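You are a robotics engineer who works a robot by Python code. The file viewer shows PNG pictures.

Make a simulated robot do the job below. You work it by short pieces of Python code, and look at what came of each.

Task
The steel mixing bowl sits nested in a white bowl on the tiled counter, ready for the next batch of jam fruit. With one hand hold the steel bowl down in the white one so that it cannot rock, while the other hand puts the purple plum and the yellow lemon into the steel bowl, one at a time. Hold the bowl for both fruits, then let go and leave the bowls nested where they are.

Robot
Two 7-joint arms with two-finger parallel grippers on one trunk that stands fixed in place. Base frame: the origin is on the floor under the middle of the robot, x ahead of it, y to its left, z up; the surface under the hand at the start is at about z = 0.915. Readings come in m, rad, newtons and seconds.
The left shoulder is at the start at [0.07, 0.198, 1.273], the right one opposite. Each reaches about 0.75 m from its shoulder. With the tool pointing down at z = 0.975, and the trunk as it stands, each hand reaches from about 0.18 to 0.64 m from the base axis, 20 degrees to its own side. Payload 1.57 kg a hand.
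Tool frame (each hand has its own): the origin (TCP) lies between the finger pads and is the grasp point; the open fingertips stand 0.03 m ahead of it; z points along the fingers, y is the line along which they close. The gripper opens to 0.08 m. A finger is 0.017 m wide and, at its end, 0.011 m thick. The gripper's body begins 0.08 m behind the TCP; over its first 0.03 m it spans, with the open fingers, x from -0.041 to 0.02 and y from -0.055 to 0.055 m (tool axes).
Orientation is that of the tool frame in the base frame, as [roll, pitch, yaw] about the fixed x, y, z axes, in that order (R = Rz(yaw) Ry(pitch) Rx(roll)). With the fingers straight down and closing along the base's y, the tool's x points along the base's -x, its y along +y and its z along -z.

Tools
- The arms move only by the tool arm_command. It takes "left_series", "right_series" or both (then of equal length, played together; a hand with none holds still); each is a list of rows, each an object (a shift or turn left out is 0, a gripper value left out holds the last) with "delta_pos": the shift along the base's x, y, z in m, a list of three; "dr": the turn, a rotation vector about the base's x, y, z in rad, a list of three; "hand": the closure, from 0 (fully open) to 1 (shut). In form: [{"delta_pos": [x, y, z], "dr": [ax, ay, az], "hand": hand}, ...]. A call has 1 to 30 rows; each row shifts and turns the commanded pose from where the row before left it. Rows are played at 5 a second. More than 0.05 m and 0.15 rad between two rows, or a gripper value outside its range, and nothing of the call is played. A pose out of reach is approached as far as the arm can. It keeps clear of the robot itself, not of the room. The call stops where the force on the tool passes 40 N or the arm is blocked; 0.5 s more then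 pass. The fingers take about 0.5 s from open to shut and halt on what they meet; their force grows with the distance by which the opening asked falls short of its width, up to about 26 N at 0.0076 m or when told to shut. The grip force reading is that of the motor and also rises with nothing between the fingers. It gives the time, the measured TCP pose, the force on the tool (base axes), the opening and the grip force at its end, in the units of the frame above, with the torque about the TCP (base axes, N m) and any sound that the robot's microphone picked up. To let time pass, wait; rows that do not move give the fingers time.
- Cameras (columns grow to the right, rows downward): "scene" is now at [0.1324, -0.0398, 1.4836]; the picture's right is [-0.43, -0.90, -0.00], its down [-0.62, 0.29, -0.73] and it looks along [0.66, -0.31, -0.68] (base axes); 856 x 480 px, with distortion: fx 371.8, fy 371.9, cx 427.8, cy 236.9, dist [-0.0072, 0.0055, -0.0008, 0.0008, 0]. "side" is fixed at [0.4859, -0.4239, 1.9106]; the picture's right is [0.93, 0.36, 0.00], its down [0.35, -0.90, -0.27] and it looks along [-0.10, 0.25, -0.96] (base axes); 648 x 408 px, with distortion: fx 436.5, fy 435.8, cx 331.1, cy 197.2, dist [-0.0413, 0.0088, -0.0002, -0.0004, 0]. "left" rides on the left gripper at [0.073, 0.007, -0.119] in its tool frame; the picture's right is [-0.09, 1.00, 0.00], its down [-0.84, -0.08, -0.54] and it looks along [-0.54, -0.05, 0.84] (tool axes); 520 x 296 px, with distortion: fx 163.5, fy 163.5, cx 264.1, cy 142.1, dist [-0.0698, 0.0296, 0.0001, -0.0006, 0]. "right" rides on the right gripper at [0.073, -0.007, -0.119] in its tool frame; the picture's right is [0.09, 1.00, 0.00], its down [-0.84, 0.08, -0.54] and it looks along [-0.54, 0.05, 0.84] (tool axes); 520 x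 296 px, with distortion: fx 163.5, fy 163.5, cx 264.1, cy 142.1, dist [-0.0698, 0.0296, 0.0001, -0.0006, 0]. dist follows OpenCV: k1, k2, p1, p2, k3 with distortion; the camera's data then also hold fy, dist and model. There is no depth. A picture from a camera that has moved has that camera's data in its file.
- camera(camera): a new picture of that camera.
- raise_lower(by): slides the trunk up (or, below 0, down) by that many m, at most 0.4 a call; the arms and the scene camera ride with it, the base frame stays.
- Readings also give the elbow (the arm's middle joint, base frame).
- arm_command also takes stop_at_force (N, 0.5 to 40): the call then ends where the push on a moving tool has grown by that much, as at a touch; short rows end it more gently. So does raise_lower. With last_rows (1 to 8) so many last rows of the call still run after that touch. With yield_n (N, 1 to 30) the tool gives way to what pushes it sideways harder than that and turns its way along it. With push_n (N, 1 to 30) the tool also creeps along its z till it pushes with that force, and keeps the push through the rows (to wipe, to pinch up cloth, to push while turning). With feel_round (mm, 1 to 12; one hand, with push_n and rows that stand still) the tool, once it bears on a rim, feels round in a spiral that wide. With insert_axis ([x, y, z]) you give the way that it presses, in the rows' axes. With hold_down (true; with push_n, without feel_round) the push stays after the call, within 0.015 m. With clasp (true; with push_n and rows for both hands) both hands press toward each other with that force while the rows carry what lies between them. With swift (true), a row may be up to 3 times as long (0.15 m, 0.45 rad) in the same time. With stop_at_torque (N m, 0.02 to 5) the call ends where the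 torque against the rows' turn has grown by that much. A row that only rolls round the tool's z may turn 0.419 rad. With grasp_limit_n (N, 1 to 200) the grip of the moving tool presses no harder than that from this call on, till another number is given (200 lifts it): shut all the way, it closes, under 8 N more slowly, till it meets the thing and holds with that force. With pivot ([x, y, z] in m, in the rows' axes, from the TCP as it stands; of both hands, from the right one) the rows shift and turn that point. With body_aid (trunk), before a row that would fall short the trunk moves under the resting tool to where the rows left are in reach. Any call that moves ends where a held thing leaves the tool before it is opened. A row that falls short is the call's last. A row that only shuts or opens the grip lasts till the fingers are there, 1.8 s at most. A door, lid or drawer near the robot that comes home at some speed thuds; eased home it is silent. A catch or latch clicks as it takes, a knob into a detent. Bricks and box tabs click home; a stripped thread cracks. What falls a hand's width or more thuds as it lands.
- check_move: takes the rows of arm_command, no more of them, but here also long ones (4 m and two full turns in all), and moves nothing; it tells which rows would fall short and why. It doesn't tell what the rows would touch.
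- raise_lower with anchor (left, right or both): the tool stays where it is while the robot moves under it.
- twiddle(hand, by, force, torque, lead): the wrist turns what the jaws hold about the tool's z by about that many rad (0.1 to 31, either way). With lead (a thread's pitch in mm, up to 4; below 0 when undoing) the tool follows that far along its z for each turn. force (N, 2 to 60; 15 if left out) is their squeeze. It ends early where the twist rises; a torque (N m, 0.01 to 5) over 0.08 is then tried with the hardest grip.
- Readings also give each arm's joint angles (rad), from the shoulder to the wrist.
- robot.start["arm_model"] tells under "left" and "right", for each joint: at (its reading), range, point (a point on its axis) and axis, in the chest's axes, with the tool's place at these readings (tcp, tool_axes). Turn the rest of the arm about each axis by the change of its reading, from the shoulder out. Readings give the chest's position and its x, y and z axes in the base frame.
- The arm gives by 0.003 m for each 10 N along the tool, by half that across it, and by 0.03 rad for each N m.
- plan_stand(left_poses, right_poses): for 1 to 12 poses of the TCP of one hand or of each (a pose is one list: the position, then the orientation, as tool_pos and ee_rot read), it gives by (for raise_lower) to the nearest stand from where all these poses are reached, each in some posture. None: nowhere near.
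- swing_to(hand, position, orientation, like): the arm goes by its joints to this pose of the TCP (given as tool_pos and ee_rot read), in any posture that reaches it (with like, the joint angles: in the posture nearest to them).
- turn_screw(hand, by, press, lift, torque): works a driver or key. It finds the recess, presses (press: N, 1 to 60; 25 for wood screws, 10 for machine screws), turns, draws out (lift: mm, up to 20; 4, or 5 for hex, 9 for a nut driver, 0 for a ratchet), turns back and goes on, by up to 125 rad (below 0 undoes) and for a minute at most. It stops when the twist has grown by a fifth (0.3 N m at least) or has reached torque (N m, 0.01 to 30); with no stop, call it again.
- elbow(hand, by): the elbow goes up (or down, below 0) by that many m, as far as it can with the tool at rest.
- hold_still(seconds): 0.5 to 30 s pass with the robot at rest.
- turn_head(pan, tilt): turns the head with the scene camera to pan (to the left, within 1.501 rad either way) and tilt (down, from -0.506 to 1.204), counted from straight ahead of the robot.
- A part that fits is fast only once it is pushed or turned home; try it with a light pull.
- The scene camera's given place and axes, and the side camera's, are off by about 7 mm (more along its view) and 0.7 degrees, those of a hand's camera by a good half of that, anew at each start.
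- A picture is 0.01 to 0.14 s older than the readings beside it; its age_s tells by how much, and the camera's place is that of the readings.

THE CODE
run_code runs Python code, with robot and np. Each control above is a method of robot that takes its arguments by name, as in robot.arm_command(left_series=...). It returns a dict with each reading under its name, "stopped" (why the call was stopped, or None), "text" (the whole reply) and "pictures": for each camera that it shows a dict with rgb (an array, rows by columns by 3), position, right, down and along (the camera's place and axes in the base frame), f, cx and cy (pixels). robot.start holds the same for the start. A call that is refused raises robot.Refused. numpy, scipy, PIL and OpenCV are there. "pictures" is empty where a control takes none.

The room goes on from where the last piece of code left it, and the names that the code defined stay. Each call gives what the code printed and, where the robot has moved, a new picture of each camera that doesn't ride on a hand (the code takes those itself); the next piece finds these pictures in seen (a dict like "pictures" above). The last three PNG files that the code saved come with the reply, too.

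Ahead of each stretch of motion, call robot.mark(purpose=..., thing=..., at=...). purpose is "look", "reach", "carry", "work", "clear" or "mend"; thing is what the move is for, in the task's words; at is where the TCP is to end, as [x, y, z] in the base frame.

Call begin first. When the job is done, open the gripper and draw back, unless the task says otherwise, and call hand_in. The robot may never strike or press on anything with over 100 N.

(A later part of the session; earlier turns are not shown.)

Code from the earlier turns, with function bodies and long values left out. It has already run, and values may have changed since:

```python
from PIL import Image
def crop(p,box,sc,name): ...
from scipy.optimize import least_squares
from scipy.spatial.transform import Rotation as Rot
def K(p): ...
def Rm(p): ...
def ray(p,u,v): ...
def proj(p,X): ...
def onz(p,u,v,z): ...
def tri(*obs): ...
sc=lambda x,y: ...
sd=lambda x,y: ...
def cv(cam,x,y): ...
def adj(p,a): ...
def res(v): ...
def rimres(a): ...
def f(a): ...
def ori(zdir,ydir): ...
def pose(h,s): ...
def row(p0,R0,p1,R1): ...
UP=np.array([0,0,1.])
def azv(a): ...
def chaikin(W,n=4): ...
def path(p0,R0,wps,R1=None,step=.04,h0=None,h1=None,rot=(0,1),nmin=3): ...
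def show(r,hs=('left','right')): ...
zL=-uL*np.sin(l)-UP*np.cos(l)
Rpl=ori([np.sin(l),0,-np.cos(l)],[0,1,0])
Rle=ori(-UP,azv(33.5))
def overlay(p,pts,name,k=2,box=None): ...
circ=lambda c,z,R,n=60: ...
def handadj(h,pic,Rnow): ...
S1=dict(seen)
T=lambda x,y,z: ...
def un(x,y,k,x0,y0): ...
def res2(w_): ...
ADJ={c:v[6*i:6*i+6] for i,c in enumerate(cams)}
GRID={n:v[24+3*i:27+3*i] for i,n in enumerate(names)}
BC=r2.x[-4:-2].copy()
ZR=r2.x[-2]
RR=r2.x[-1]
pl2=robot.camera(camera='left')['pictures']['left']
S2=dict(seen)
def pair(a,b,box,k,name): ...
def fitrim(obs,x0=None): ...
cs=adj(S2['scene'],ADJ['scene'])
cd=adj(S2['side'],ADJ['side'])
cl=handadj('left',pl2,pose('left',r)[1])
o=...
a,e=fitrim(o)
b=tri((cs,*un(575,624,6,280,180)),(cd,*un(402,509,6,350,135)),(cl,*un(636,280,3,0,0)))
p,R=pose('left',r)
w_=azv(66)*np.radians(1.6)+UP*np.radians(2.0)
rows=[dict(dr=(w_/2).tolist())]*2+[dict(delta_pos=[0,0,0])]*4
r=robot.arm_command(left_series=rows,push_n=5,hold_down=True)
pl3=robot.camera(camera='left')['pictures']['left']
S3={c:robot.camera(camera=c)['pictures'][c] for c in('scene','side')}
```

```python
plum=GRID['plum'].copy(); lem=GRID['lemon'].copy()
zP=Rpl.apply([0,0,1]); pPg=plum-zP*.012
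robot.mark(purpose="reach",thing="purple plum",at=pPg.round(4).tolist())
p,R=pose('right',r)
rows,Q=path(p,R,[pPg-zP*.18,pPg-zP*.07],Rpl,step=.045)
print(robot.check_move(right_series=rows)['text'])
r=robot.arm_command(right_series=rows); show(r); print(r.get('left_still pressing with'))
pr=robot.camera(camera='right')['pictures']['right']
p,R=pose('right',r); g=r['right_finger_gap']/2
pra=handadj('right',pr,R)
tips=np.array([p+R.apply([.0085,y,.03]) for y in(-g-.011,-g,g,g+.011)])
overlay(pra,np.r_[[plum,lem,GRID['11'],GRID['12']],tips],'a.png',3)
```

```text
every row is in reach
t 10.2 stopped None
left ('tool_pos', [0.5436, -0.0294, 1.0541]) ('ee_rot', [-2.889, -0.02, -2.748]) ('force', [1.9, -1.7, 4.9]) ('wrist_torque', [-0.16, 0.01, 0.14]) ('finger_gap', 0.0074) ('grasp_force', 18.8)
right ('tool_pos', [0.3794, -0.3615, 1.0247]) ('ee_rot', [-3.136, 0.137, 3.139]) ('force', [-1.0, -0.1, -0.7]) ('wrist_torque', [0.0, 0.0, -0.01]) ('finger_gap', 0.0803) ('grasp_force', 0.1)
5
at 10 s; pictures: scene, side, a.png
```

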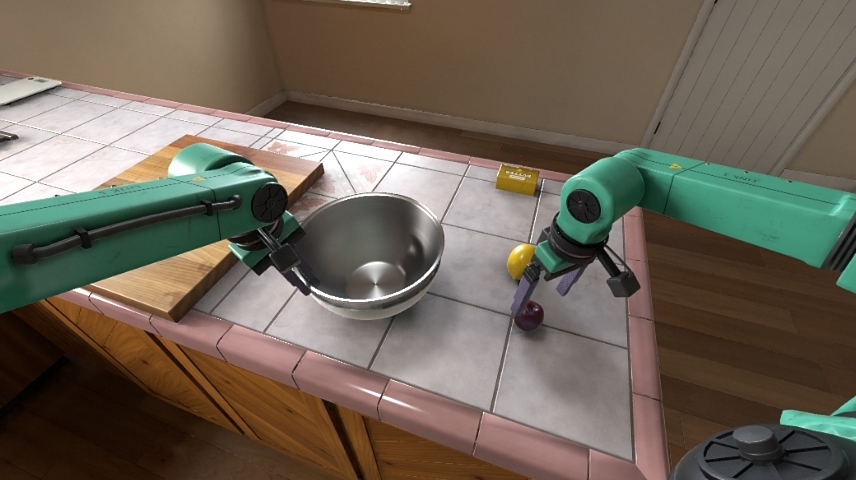

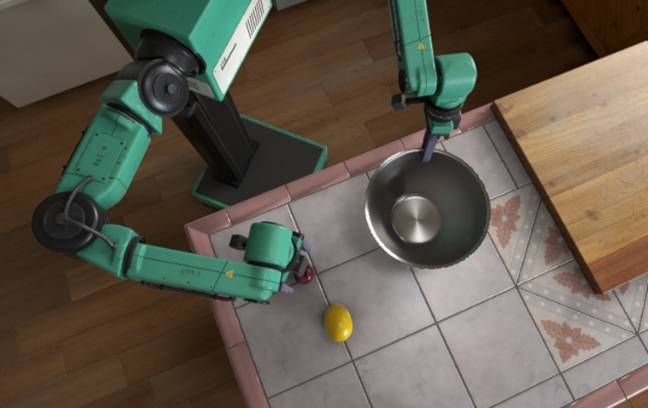

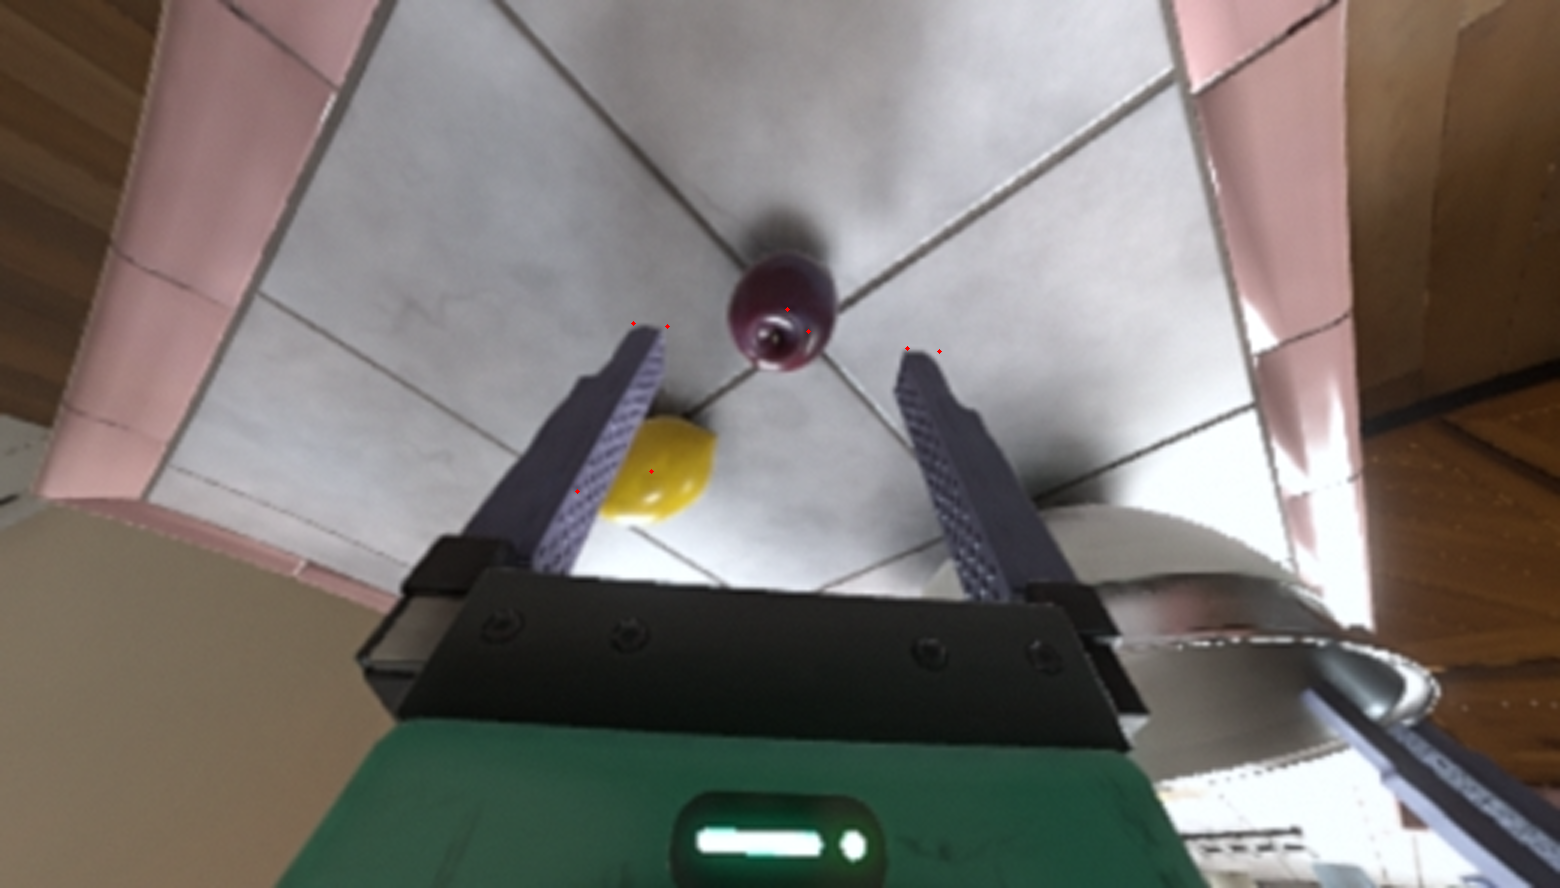

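```python
plum=GRID['plum']+[0,-.001,0]; pPg=plum-zP*.013
robot.mark(purpose="reach",thing="purple plum",at=pPg.round(4).tolist())
rows,Q=path(*pose('right',r),[pPg],Rpl,step=.025,h0=0,h1=.12)
r=robot.arm_command(right_series=rows); show(r,['right'])
if r['stopped'] is None:
    r=robot.arm_command(right_series=[dict(hand=1.0)],grasp_limit_n=8); show(r); print(r.get('left_still pressing with'))
pr=robot.camera(camera='right')['pictures']['right']
overlay(handadj('right',pr,pose('right',r)[1]),np.array([plum,lem]),'a.png',3)
```

```text
t 11.7 stopped None
right ('tool_pos', [0.3882, -0.3649, 0.9556]) ('ee_rot', [3.141, 0.144, -3.14]) ('force', [-0.9, 0.3, 0.7]) ('wrist_torque', [-0.01, 0.02, 0.03]) ('finger_gap', 0.0692) ('grasp_force', 0.0)
t 14.2 stopped None
left ('tool_pos', [0.5435, -0.0294, 1.0541]) ('ee_rot', [-2.889, -0.018, -2.748]) ('force', [1.7, -0.8, 6.4]) ('wrist_torque', [-0.21, 0.08, 0.14]) ('finger_gap', 0.0074) ('grasp_force', 18.7)
right ('tool_pos', [0.3883, -0.365, 0.9559]) ('ee_rot', [3.139, 0.144, -3.14]) ('force', [-1.0, -0.2, 0.3]) ('wrist_torque', [-0.01, -0.01, 0.0]) ('finger_gap', 0.0445) ('grasp_force', 6.4)
5
at 14 s; pictures: scene, side, a.png
```

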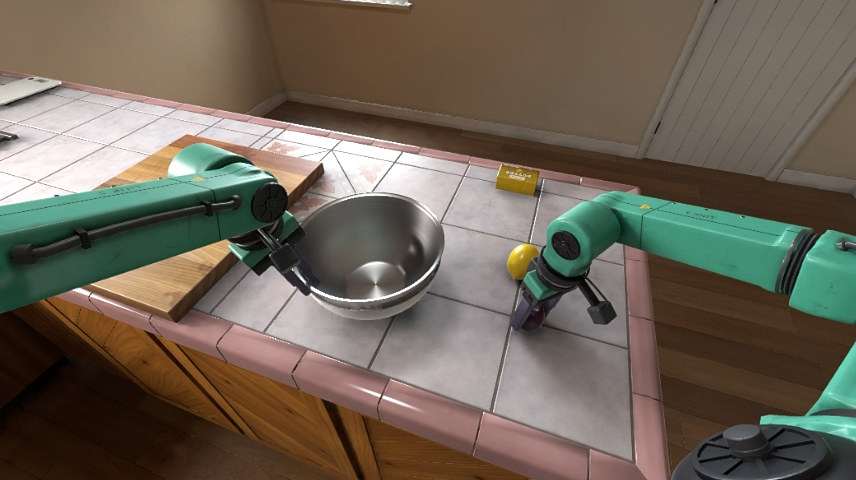

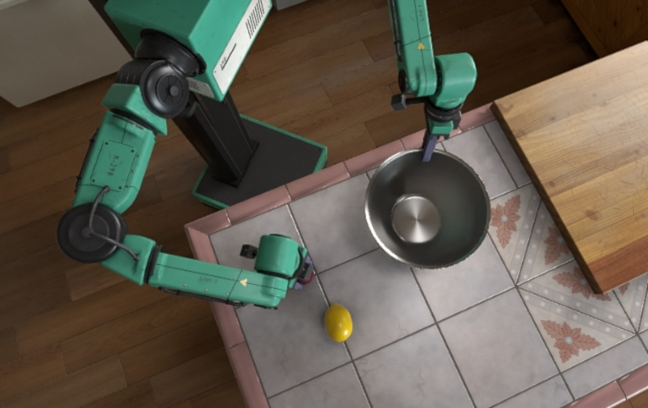

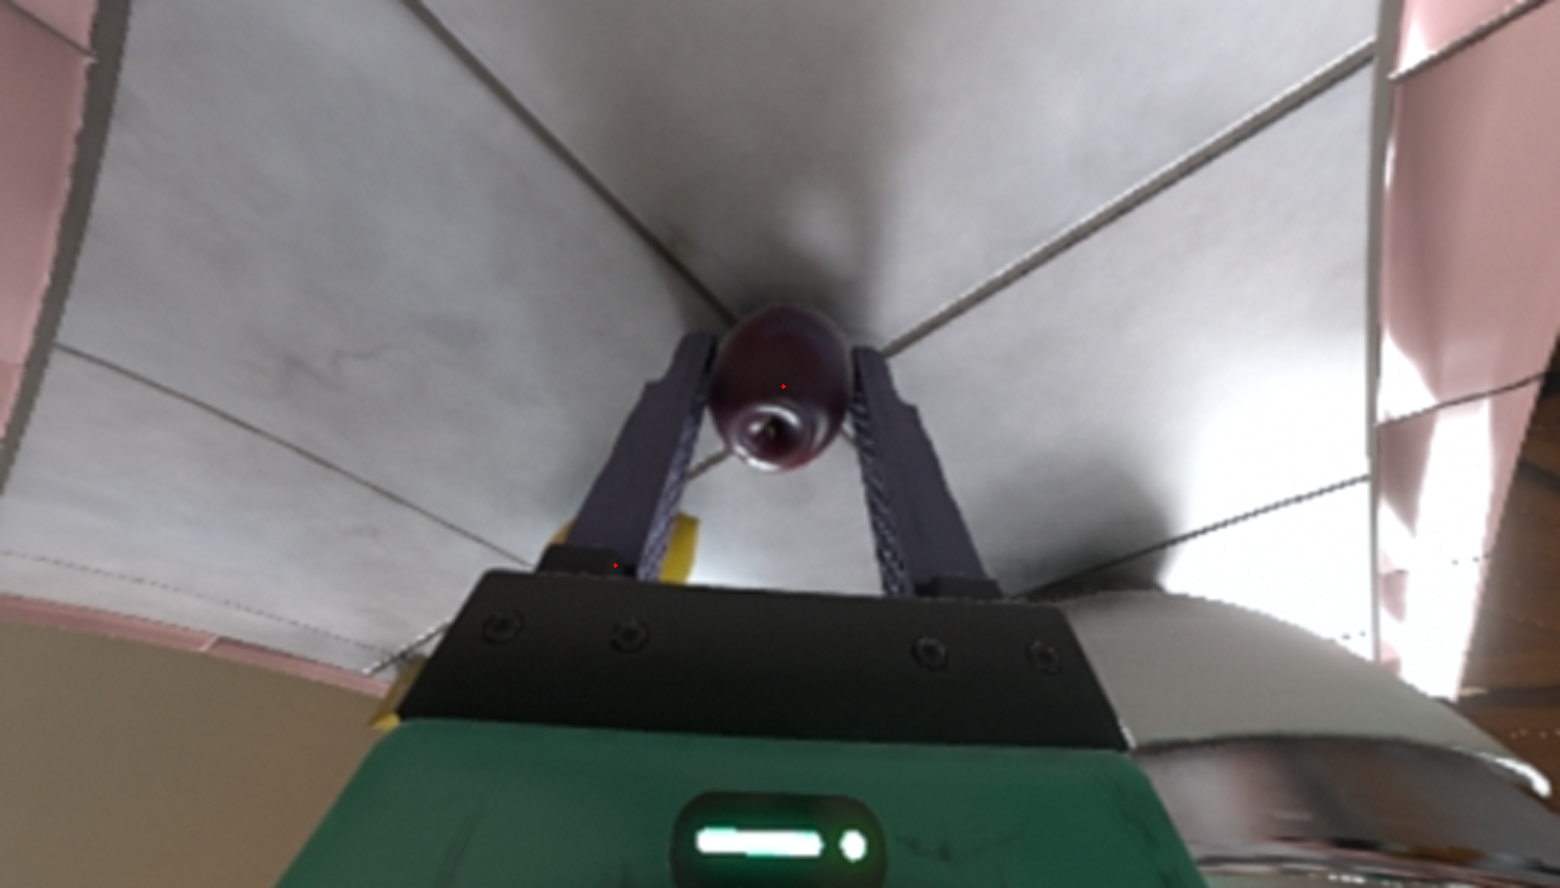

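```python
p,R=pose('right',r)
X,e=tri((adj(seen['scene'],ADJ['scene']),602,313),(adj(seen['side'],ADJ['side']),247,251)); print('cam housing centre',R.inv().apply(X-p).round(3),e)
def box(x,y,z,n=5): return np.array([[a,b,c] for a in np.linspace(*x,n) for b in np.linspace(*y,n) for c in np.linspace(*z,n)])
def parts(g,obj=None):
    d=dict(fing=np.r_[box((-.0085,.0085),(g,g+.014),(-.08,.03)),box((-.0085,.0085),(-g-.014,-g),(-.08,.03))],body=box((-.041,.02),(-.057,.057),(-.13,-.08)),cam=box((.055,.106),(-.032,.032),(-.152,-.105)),wrist=box((-.045,.045),(-.05,.05),(-.26,-.13)))
    if obj is not None: d['obj']=obj
    return d
def clear(p,R,rows,pt):
    pl_,Rl_=pose('left',r); LH=pl_+Rl_.apply(np.concatenate(list(parts(.004).values()))); rim=circ(BC,ZR+.002,.1255,120); m={}
    for w_ in rows:
        for _ in range(3):
            p=p+np.array(w_['delta_pos'])/3; R=Rot.from_rotvec(np.array(w_['dr'])/3)*R
            for k,q in pt.items():
                W=p+R.apply(q)
                for nm,O in(('rim',rim),('left',LH)):
                    d=np.linalg.norm(W[:,None]-O[None],axis=2).min(); m[k,nm]=min(m.get((k,nm),9),round(float(d),3))
    return m
tgtP=np.r_[BC+[.028,-.003],.982]
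rowsP,Q=path(p,R,[np.r_[p[:2]+[.02,.015],1.10],np.r_[.50,-.25,1.135],np.r_[tgtP[:2],1.135],tgtP],Rpl,step=.04)
print(len(rowsP),Q.round(3)); print(clear(p,R,rowsP,parts(.023,box((-.02,.02),(-.02,.02),(-.01,.041)))))
print(robot.check_move(right_series=rowsP+[dict(delta_pos=[0,0,-.02])])['text'])
```

```text
cam housing centre [ 0.082 -0.006 -0.133] [0.001, 0.001]
19 [[ 0.388 -0.365  0.956]
 [ 0.389 -0.365  0.96 ]
 [ 0.39  -0.363  0.971]
 [ 0.393 -0.362  0.989]
 [ 0.397 -0.359  1.015]
 [ 0.403 -0.354  1.047]
 [ 0.415 -0.342  1.083]
 [ 0.436 -0.319  1.108]
 [ 0.462 -0.292  1.12 ]
 [ 0.489 -0.264  1.128]
 [ 0.517 -0.237  1.133]
 [ 0.547 -0.21   1.135]
 [ 0.577 -0.185  1.132]
 [ 0.602 -0.163  1.112]
 [ 0.612 -0.155  1.075]
 [ 0.614 -0.153  1.042]
 [ 0.614 -0.153  1.016]
 [ 0.614 -0.153  0.997]
 [ 0.614 -0.153  0.986]
 [ 0.614 -0.153  0.982]]
{('fing', 'rim'): 0.047, ('fing', 'left'): 0.065, ('body', 'rim'): 0.046, ('body', 'left'): 0.04, ('cam', 'rim'): 0.035, ('cam', 'left'): 0.052, ('wrist', 'rim'): 0.083, ('wrist', 'left'): 0.035, ('obj', 'rim'): 0.037, ('obj', 'left'): 0.089}
every row is in reach
at 14 s; pictures: scene, side
```

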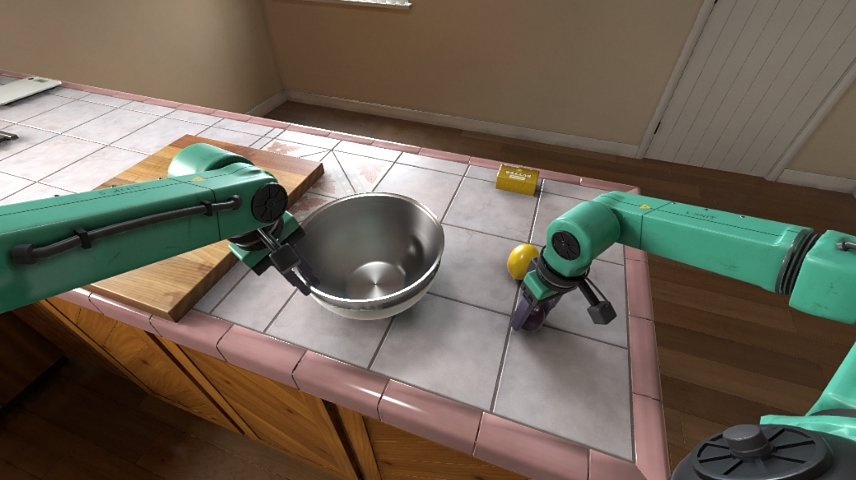

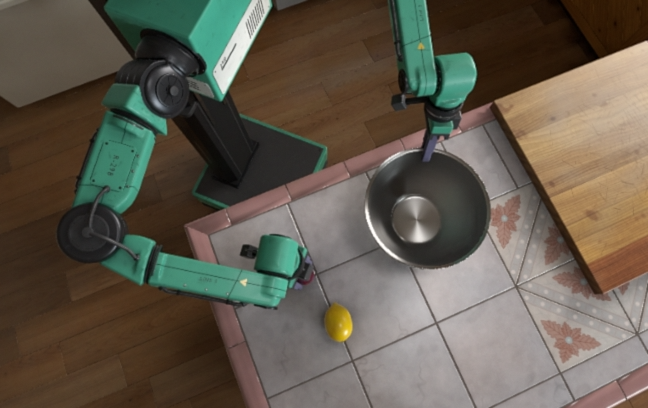

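```python
robot.mark(purpose="carry",thing="purple plum",at=[round(tgtP[0],4),round(tgtP[1],4),.967])
r=robot.arm_command(right_series=rowsP); show(r); print(r.get('left_still pressing with'))
pr=robot.camera(camera='right')['pictures']['right']
overlay(handadj('right',pr,pose('right',r)[1]),np.array([GRID['bot']]),'a.png',3)
pl4=robot.camera(camera='left')['pictures']['left']
overlay(handadj('left',pl4,pose('left',r)[1]),np.array([GRID['bot']]),'b.png',3)
```

```text
t 18.9 stopped None
left ('tool_pos', [0.5436, -0.0293, 1.054]) ('ee_rot', [-2.889, -0.018, -2.748]) ('force', [1.5, -2.3, 5.7]) ('wrist_torque', [-0.16, 0.02, 0.14]) ('finger_gap', 0.0074) ('grasp_force', 19.3)
right ('tool_pos', [0.6159, -0.152, 0.9818]) ('ee_rot', [-3.141, 0.136, -3.14]) ('force', [0.8, -0.4, -0.4]) ('wrist_torque', [-0.02, -0.03, 0.0]) ('finger_gap', 0.0444) ('grasp_force', 6.9)
5
at 19 s; pictures: scene, side, a.png, b.png
```

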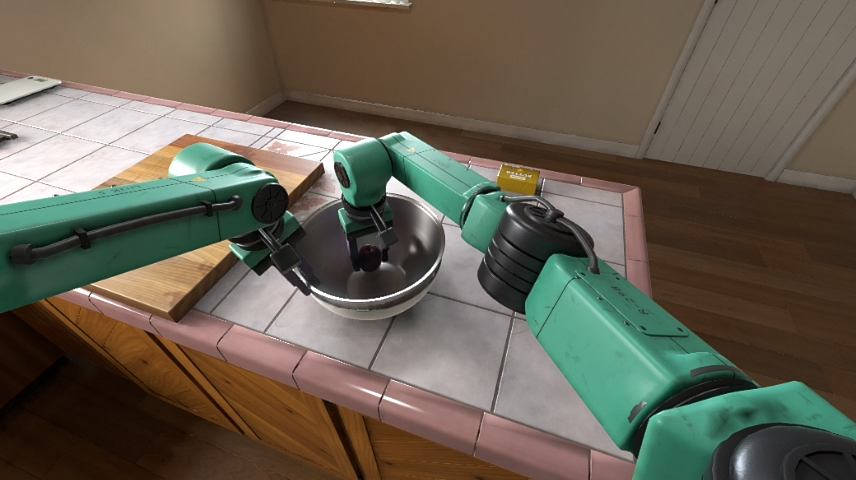

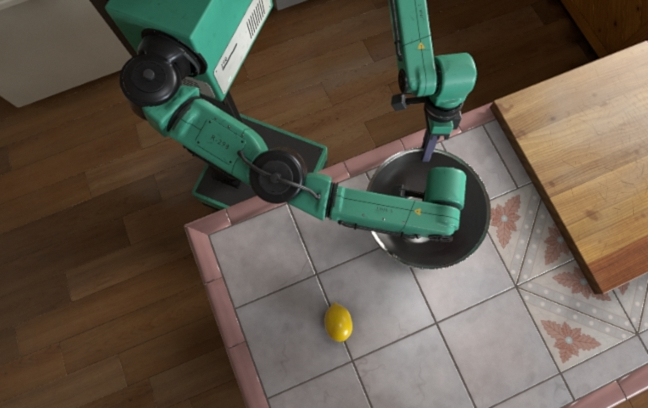

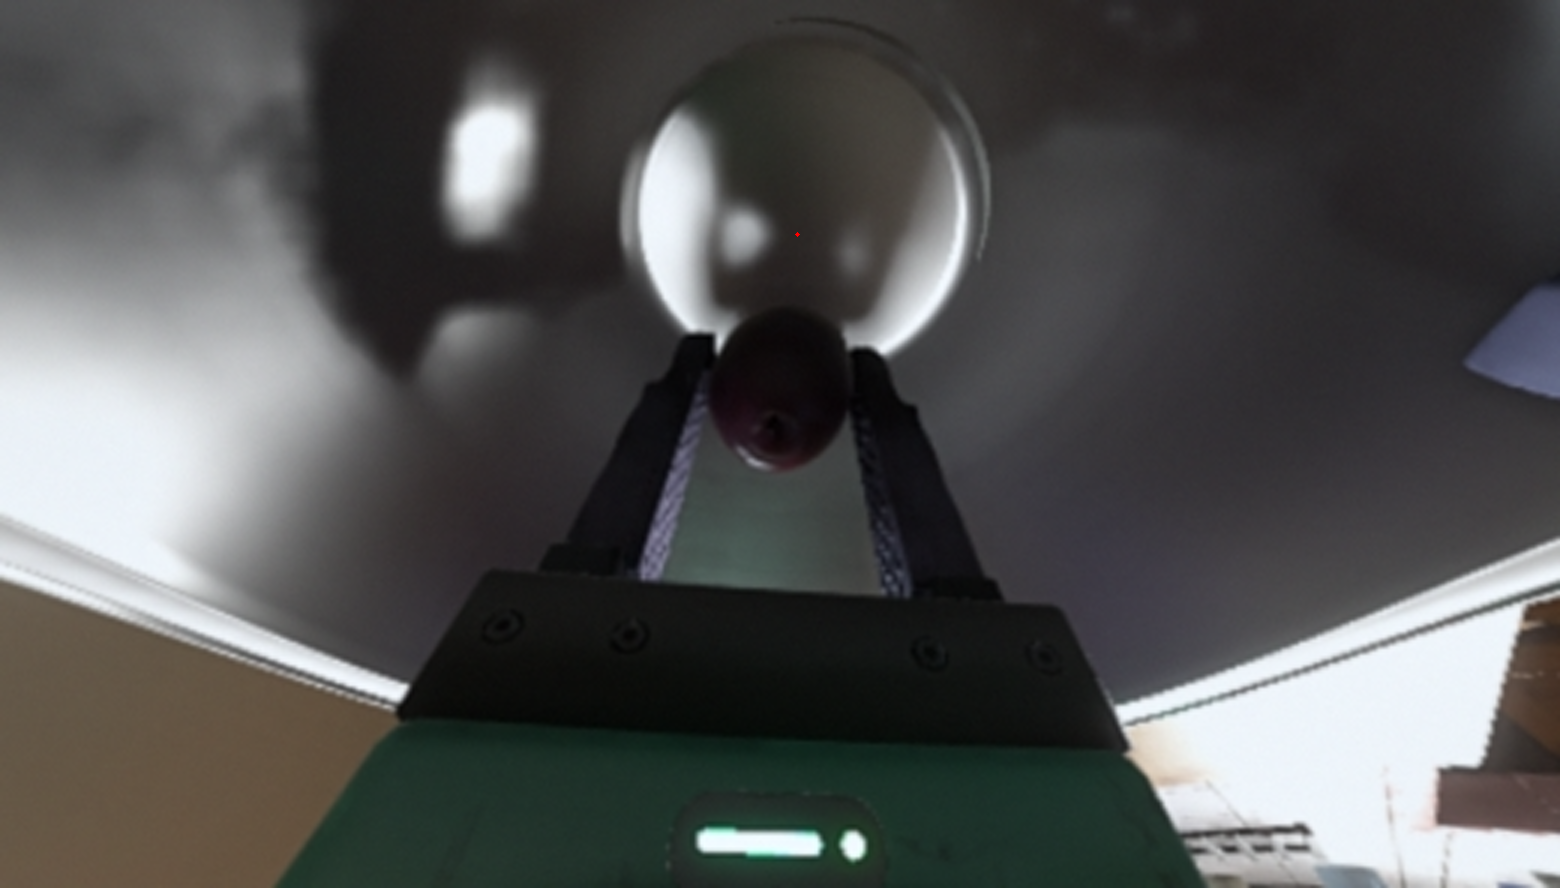

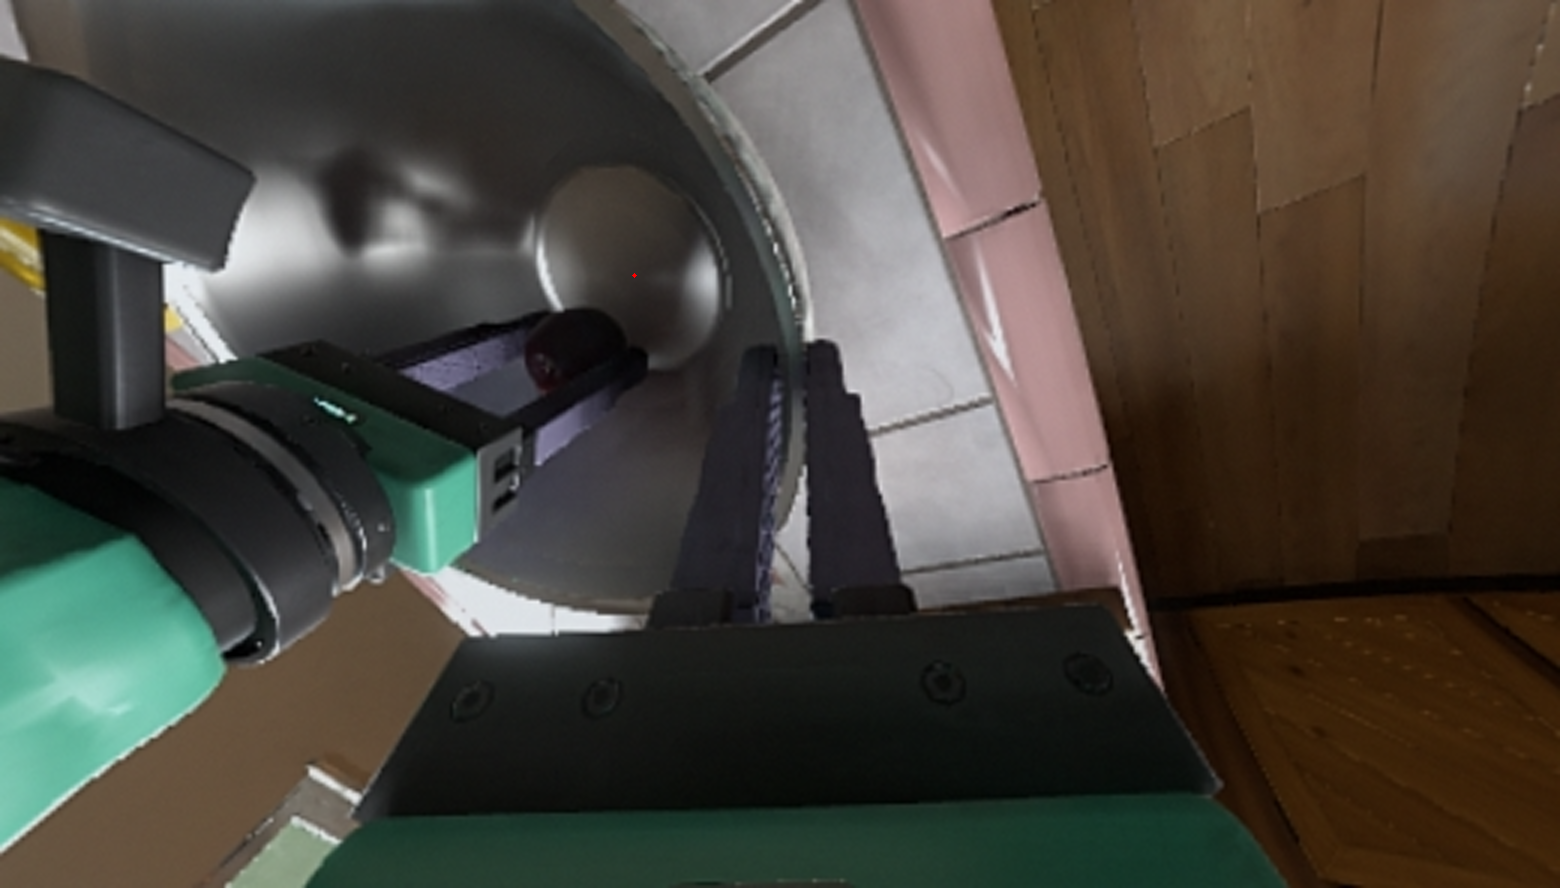

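```python
r=robot.arm_command(right_series=[dict(delta_pos=[0,0,-d]) for d in(.004,.004,.003,.003,.002,.002,.002)],stop_at_force=2); show(r); print(r.get('left_still pressing with'))
pl4=robot.camera(camera='left')['pictures']['left']
overlay(handadj('left',pl4,pose('left',r)[1]),np.array([GRID['bot']]),'b.png',6,(120,20,300,160))
```

```text
t 20.5 stopped stopped in row 5 (right hand): the force on the tool changed by as much as was asked; the commanded pose now lies on the row's line, as far along as the tool got
left ('tool_pos', [0.5436, -0.0293, 1.054]) ('ee_rot', [-2.887, -0.018, -2.748]) ('force', [1.4, -0.9, 5.1]) ('wrist_torque', [-0.17, 0.01, 0.16]) ('finger_gap', 0.0074) ('grasp_force', 19.1)
right ('tool_pos', [0.6147, -0.1513, 0.9703]) ('ee_rot', [3.14, 0.136, -3.14]) ('force', [-0.2, 0.2, -0.4]) ('wrist_torque', [0.0, 0.0, -0.01]) ('finger_gap', 0.0435) ('grasp_force', 7.1)
5
at 20 s; pictures: scene, side, b.png
```

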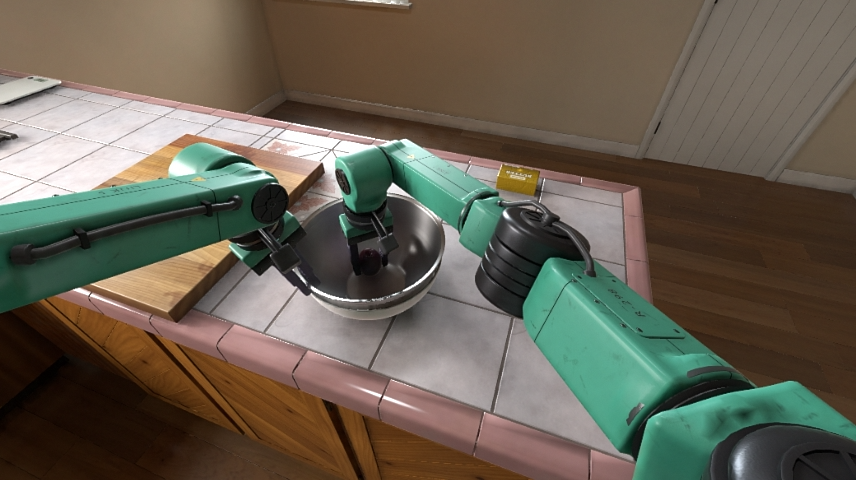

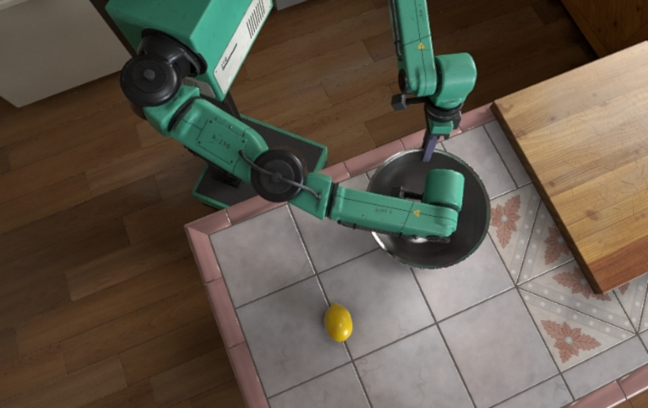

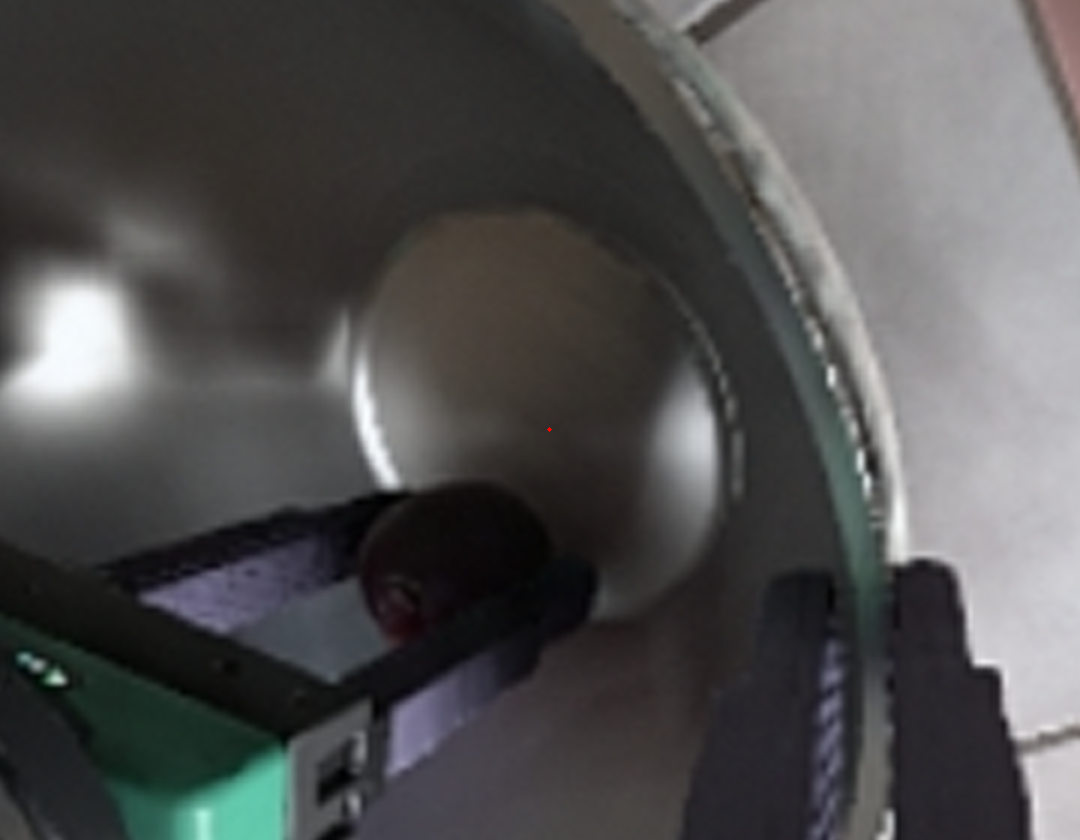

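```python
p,R=pose('right',r)
pMg=lem+[0,0,.013]
rowsM,Q=path(p,R,[np.r_[p[:2]+[-.008,0],1.125],np.r_[.55,-.30,1.125],np.r_[lem[:2],1.115],pMg+[0,0,.07]],Rle,step=.045,h0=.22,h1=0,rot=(.25,.9))
for w_ in rowsM[:4]: w_['hand']=.22
m=clear(p,R,rowsM,parts(.04)); print(m); t=robot.check_move(right_series=rowsM)['text']; print(t)
if min(m.values())>.025 and t.startswith('every'):
    robot.mark(purpose="clear",thing="purple plum",at=p.round(4).tolist())
    r=robot.arm_command(right_series=[dict(hand=.22)]); show(r)
    robot.mark(purpose="reach",thing="yellow lemon",at=pMg.round(4).tolist())
    r=robot.arm_command(right_series=rowsM); show(r); print(r.get('left_still pressing with'))
    pr=robot.camera(camera='right')['pictures']['right']
    p,R=pose('right',r); pra=handadj('right',pr,R); g=r['right_finger_gap']/2
    tips=np.array([p+R.apply([.0085,y,.03]) for y in(-g-.011,-g,g,g+.011)])
    overlay(pra,np.r_[[lem,lem+azv(123.5)*.04,lem-azv(123.5)*.04,GRID['11'],GRID['12']],tips],'a.png',3)
```

```text
{('fing', 'rim'): 0.043, ('fing', 'left'): 0.049, ('body', 'rim'): 0.044, ('body', 'left'): 0.038, ('cam', 'rim'): 0.031, ('cam', 'left'): 0.051, ('wrist', 'rim'): 0.076, ('wrist', 'left'): 0.034}
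every row is in reach
t 21.0 stopped None
left ('tool_pos', [0.5436, -0.0293, 1.054]) ('ee_rot', [-2.887, -0.018, -2.748]) ('force', [1.5, -2.0, 4.9]) ('wrist_torque', [-0.18, 0.01, 0.19]) ('finger_gap', 0.0074) ('grasp_force', 18.4)
right ('tool_pos', [0.616, -0.1525, 0.9722]) ('ee_rot', [3.14, 0.136, -3.14]) ('force', [-0.3, 0.2, 0.1]) ('wrist_torque', [0.0, -0.05, -0.01]) ('finger_gap', 0.0625) ('grasp_force', 0.1)
t 25.4 stopped None
left ('tool_pos', [0.5421, -0.0291, 1.0546]) ('ee_rot', [-2.888, -0.02, -2.747]) ('force', [2.1, 0.1, 5.6]) ('wrist_torque', [-0.15, 0.0, 0.21]) ('finger_gap', 0.0074) ('grasp_force', 18.7)
right ('tool_pos', [0.5018, -0.4316, 1.0256]) ('ee_rot', [-3.142, 0.0, 2.158]) ('force', [0.8, -0.1, 0.1]) ('wrist_torque', [0.02, 0.02, 0.02]) ('finger_gap', 0.0779) ('grasp_force', 0.1)
5
at 25 s; pictures: scene, side, a.png
```

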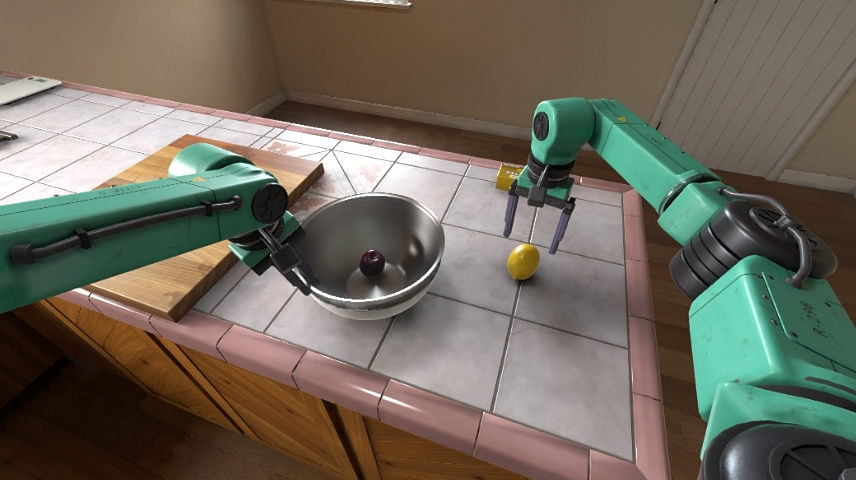

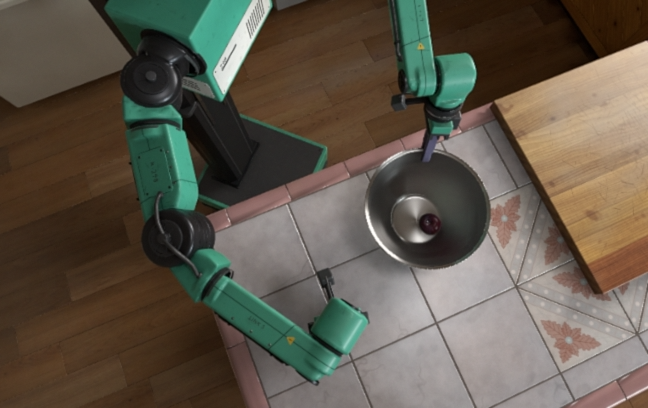

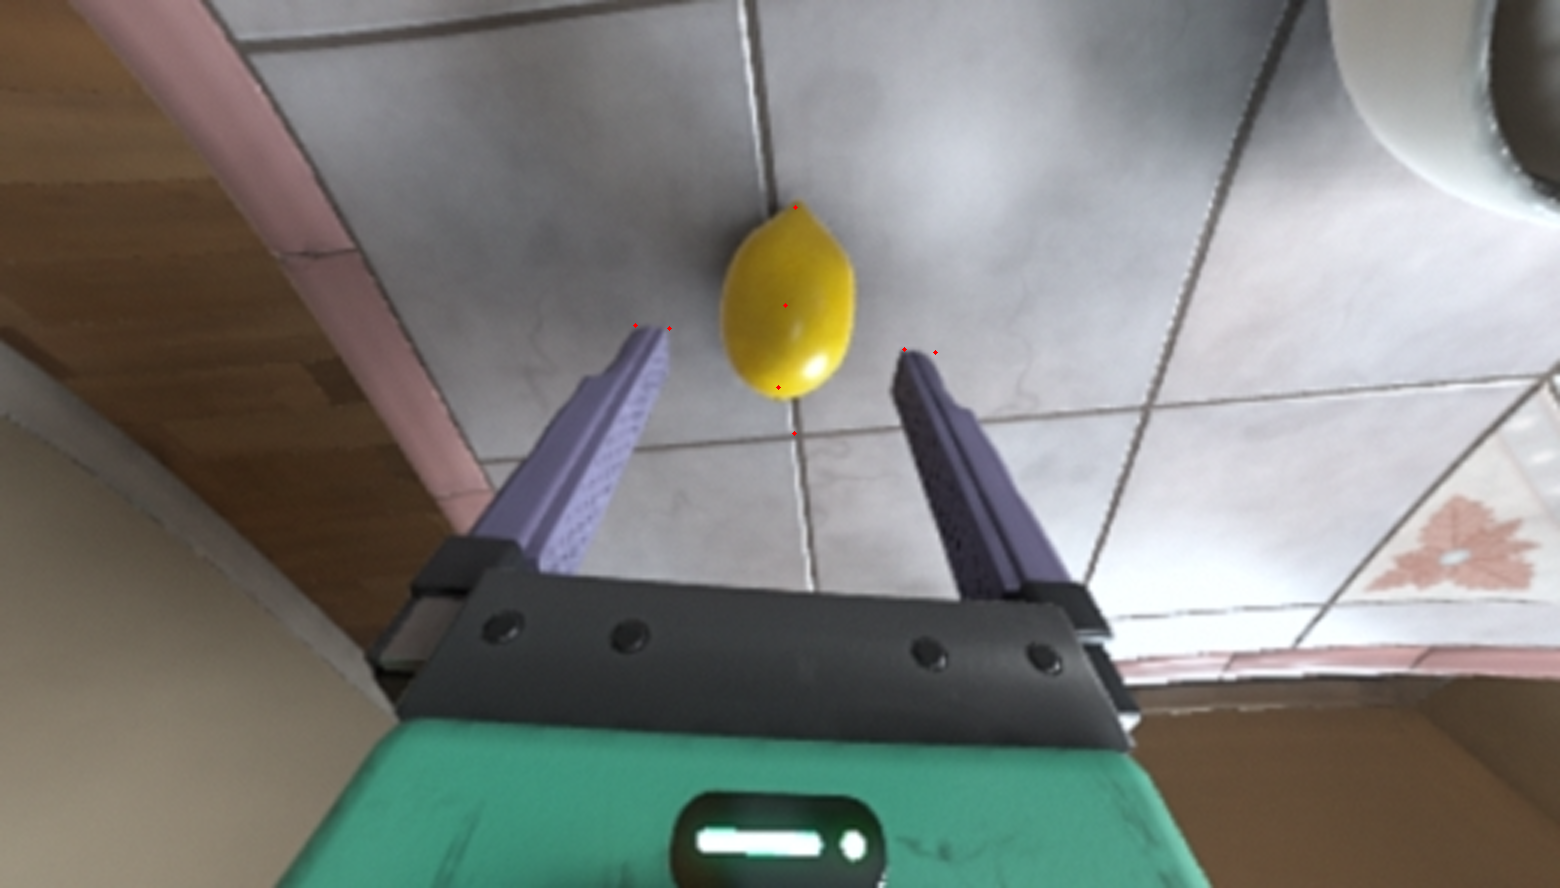

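```python
PB,e=tri((adj(seen['scene'],ADJ['scene']),372,263),(adj(seen['side'],ADJ['side']),429.5,223.5)); print('plum in bowl',PB,e)
pMg=lem+[0,0,.013]+azv(33.5)*.001
robot.mark(purpose="reach",thing="yellow lemon",at=pMg.round(4).tolist())
rows,Q=path(*pose('right',r),[pMg],Rle,step=.025)
r=robot.arm_command(right_series=rows); show(r,['right'])
if r['stopped'] is None:
    r=robot.arm_command(right_series=[dict(hand=1.0)],grasp_limit_n=11); show(r); print(r.get('left_still pressing with'))
pr=robot.camera(camera='right')['pictures']['right']
overlay(handadj('right',pr,pose('right',r)[1]),np.array([lem]),'a.png',3)
p,R=pose('right',r)
for off,yaz in(([-.036,-.008],90),([-.034,-.016],100),([-.032,-.02],90),([-.032,-.02],105)):
    tg=np.r_[BC+off,.984]; R2=ori(-UP,azv(yaz))
    rows,Q=path(p,R,[np.r_[p[:2]+[.003,.02],1.10],np.r_[.525,-.30,1.135],np.r_[tg[:2],1.135],tg],R2,step=.04,rot=(.1,.6))
    print(off,yaz,len(rows),R2.inv().apply(PB-tg).round(3),clear(p,R,rows+[dict(delta_pos=[0,0,-.016],dr=[0,0,0])],parts(.03,box((-.04,.04),(-.025,.025),(-.01,.041)))),robot.check_move(right_series=rows+[dict(delta_pos=[0,0,-.02])])['text'])
```

```text
plum in bowl [ 0.612  -0.1563  0.9571] [0.0008, 0.0008]
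t 26.6 stopped None
right ('tool_pos', [0.5005, -0.43, 0.9557]) ('ee_rot', [-3.14, -0.001, 2.158]) ('force', [0.7, 0.6, 0.2]) ('wrist_torque', [0.02, -0.01, 0.02]) ('finger_gap', 0.0779) ('grasp_force', 0.1)
t 28.5 stopped None
left ('tool_pos', [0.5421, -0.0291, 1.0546]) ('ee_rot', [-2.888, -0.02, -2.747]) ('force', [1.8, -1.3, 5.1]) ('wrist_torque', [-0.11, 0.01, 0.19]) ('finger_gap', 0.0074) ('grasp_force', 19.0)
right ('tool_pos', [0.5009, -0.43, 0.9555]) ('ee_rot', [-3.137, 0.001, 2.154]) ('force', [0.3, -0.5, 0.0]) ('wrist_torque', [-0.03, 0.02, 0.02]) ('finger_gap', 0.0552) ('grasp_force', 9.3)
5
[-0.036, -0.008] 90 20 [-0.062  0.002  0.027] {('fing', 'rim'): 0.048, ('fing', 'left'): 0.047, ('body', 'rim'): 0.04, ('body', 'left'): 0.033, ('cam', 'rim'): 0.024, ('cam', 'left'): 0.053, ('wrist', 'rim'): 0.055, ('wrist', 'left'): 0.041, ('obj', 'rim'): 0.037, ('obj', 'left'): 0.078} every row is in reach
[-0.034, -0.016] 100 24 [-0.06  -0.001  0.027] {('fing', 'rim'): 0.048, ('fing', 'left'): 0.055, ('body', 'rim'): 0.038, ('body', 'left'): 0.042, ('cam', 'rim'): 0.023, ('cam', 'left'): 0.078, ('wrist', 'rim'): 0.054, ('wrist', 'left'): 0.049, ('obj', 'rim'): 0.036, ('obj', 'left'): 0.086} right hand would fall short: row 14 (row 14: joint 7 at its end (1 is at the shoulder); short by 0.012 m and 0.035 rad; another posture of the arm reaches the last pose; with body_aid the robot looks for a place from which the rows are in reach)
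[-0.032, -0.02] 90 20 [-0.058  0.014  0.027] {('fing', 'rim'): 0.046, ('fing', 'left'): 0.059, ('body', 'rim'): 0.033, ('body', 'left'): 0.045, ('cam', 'rim'): 0.023, ('cam', 'left'): 0.065, ('wrist', 'rim'): 0.053, ('wrist', 'left'): 0.052, ('obj', 'rim'): 0.035, ('obj', 'left'): 0.09} every row is in reach
[-0.032, -0.02] 105 25 [-0.059 -0.002  0.027] {('fing', 'rim'): 0.048, ('fing', 'left'): 0.059, ('body', 'rim'): 0.037, ('body', 'left'): 0.045, ('cam', 'rim'): 0.023, ('cam', 'left'): 0.089, ('wrist', 'rim'): 0.054, ('wrist', 'left'): 0.053, ('obj', 'rim'): 0.036, ('obj', 'left'): 0.088} right hand would fall short: row 13, 14 (row 13: joint 7 at its end (1 is at the shoulder); short by 0.006 m and 0.035 rad; another posture of the arm reaches the last pose; with body_aid the robot looks for a place from which the rows are in reach)
at 28 s; pictures: scene, side, a.png
```

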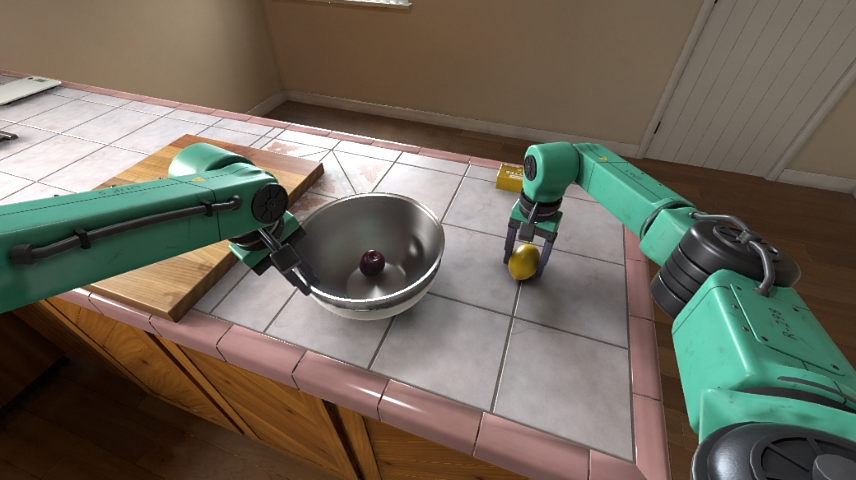

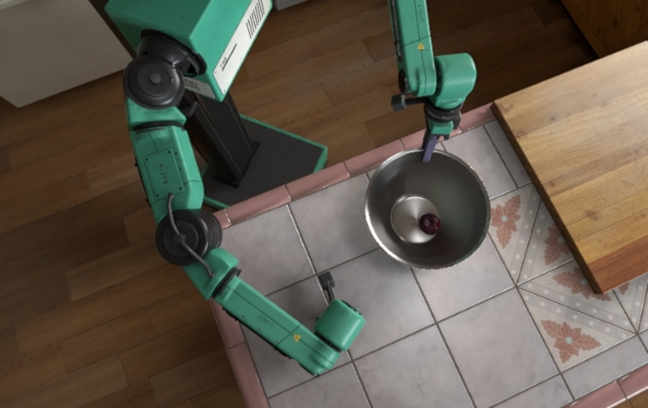

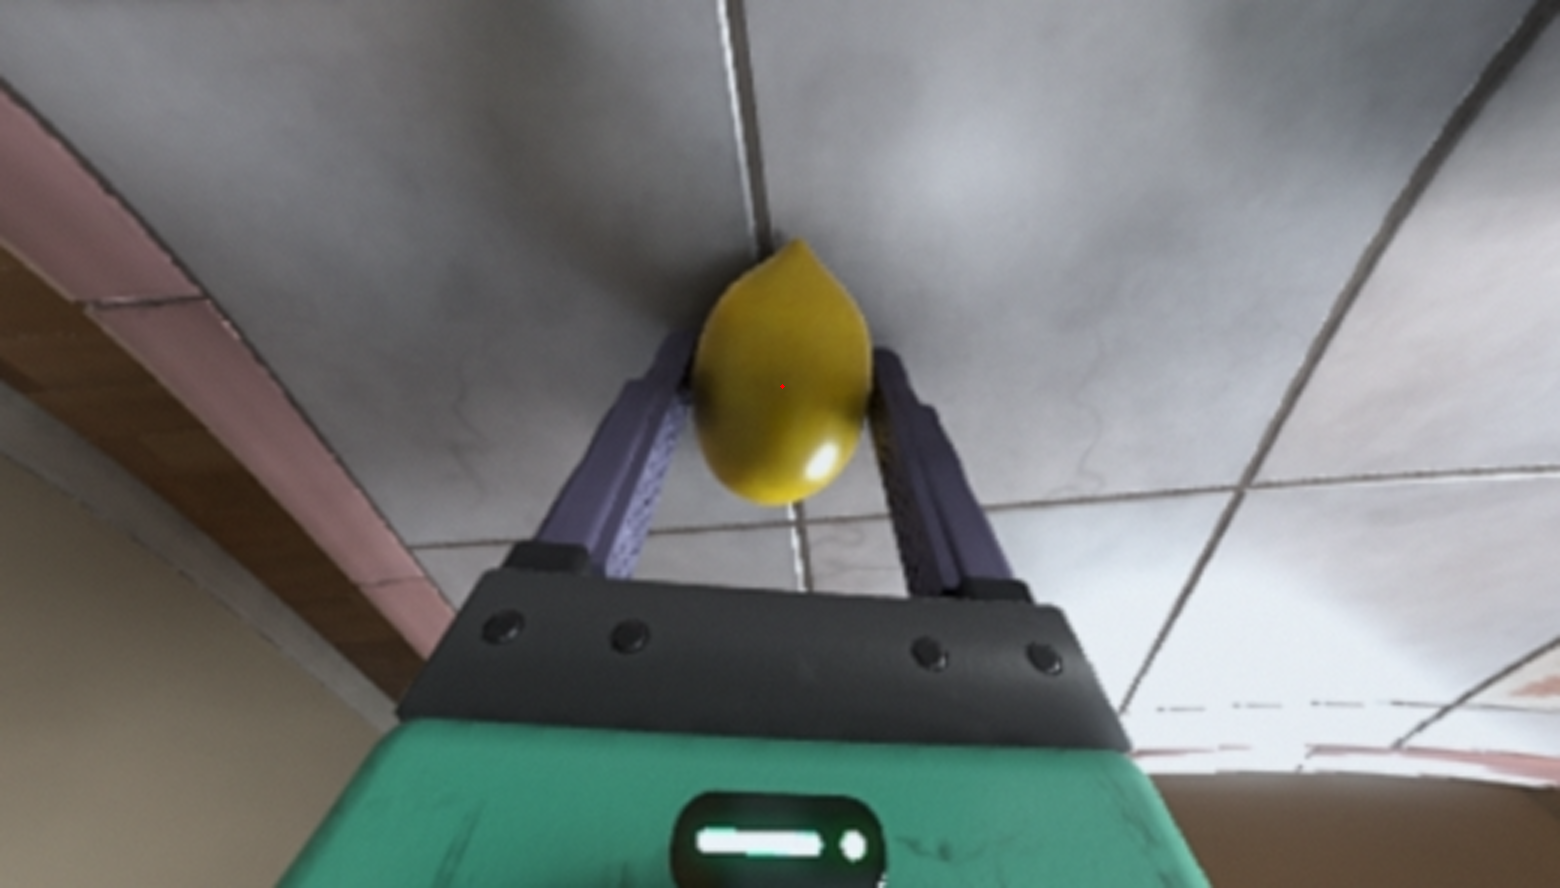

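```python
p,R=pose('right',r)
tg=np.r_[BC+[-.039,-.004],.985]; R2=ori(-UP,azv(88))
rows,Q=path(p,R,[np.r_[p[:2]+[.003,.02],1.10],np.r_[.525,-.30,1.135],np.r_[tg[:2]+[.004,-.008],1.135],tg],R2,step=.04,rot=(.08,.72))
m=clear(p,R,rows+[dict(delta_pos=[0,0,-.016],dr=[0,0,0])],parts(.03,box((-.04,.04),(-.025,.025),(-.01,.041)))); t=robot.check_move(right_series=rows+[dict(delta_pos=[0,0,-.02])])['text']; print(m,t)
if min(m.values())>.02 and t.startswith('every'):
    robot.mark(purpose="carry",thing="yellow lemon",at=[round(tg[0],4),round(tg[1],4),.969])
    r=robot.arm_command(right_series=rows); show(r); print(r.get('left_still pressing with'))
    pr=robot.camera(camera='right')['pictures']['right']
    overlay(handadj('right',pr,pose('right',r)[1]),np.array([GRID['bot']]),'a.png',3)
    pl4=robot.camera(camera='left')['pictures']['left']
    overlay(handadj('left',pl4,pose('left',r)[1]),np.array([GRID['bot']]),'b.png',3)
```

```text
{('fing', 'rim'): 0.048, ('fing', 'left'): 0.047, ('body', 'rim'): 0.04, ('body', 'left'): 0.031, ('cam', 'rim'): 0.024, ('cam', 'left'): 0.047, ('wrist', 'rim'): 0.055, ('wrist', 'left'): 0.037, ('obj', 'rim'): 0.037, ('obj', 'left'): 0.075} every row is in reach
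t 32.3 stopped None
left ('tool_pos', [0.5422, -0.0291, 1.0545]) ('ee_rot', [-2.889, -0.02, -2.749]) ('force', [2.2, -1.7, 4.5]) ('wrist_torque', [-0.15, 0.01, 0.19]) ('finger_gap', 0.0074) ('grasp_force', 18.8)
right ('tool_pos', [0.5472, -0.1548, 0.9846]) ('ee_rot', [3.139, 0.001, 3.109]) ('force', [-0.6, 0.6, -0.9]) ('wrist_torque', [0.0, 0.01, 0.0]) ('finger_gap', 0.0547) ('grasp_force', 9.9)
5
at 32 s; pictures: scene, side, a.png, b.png
```

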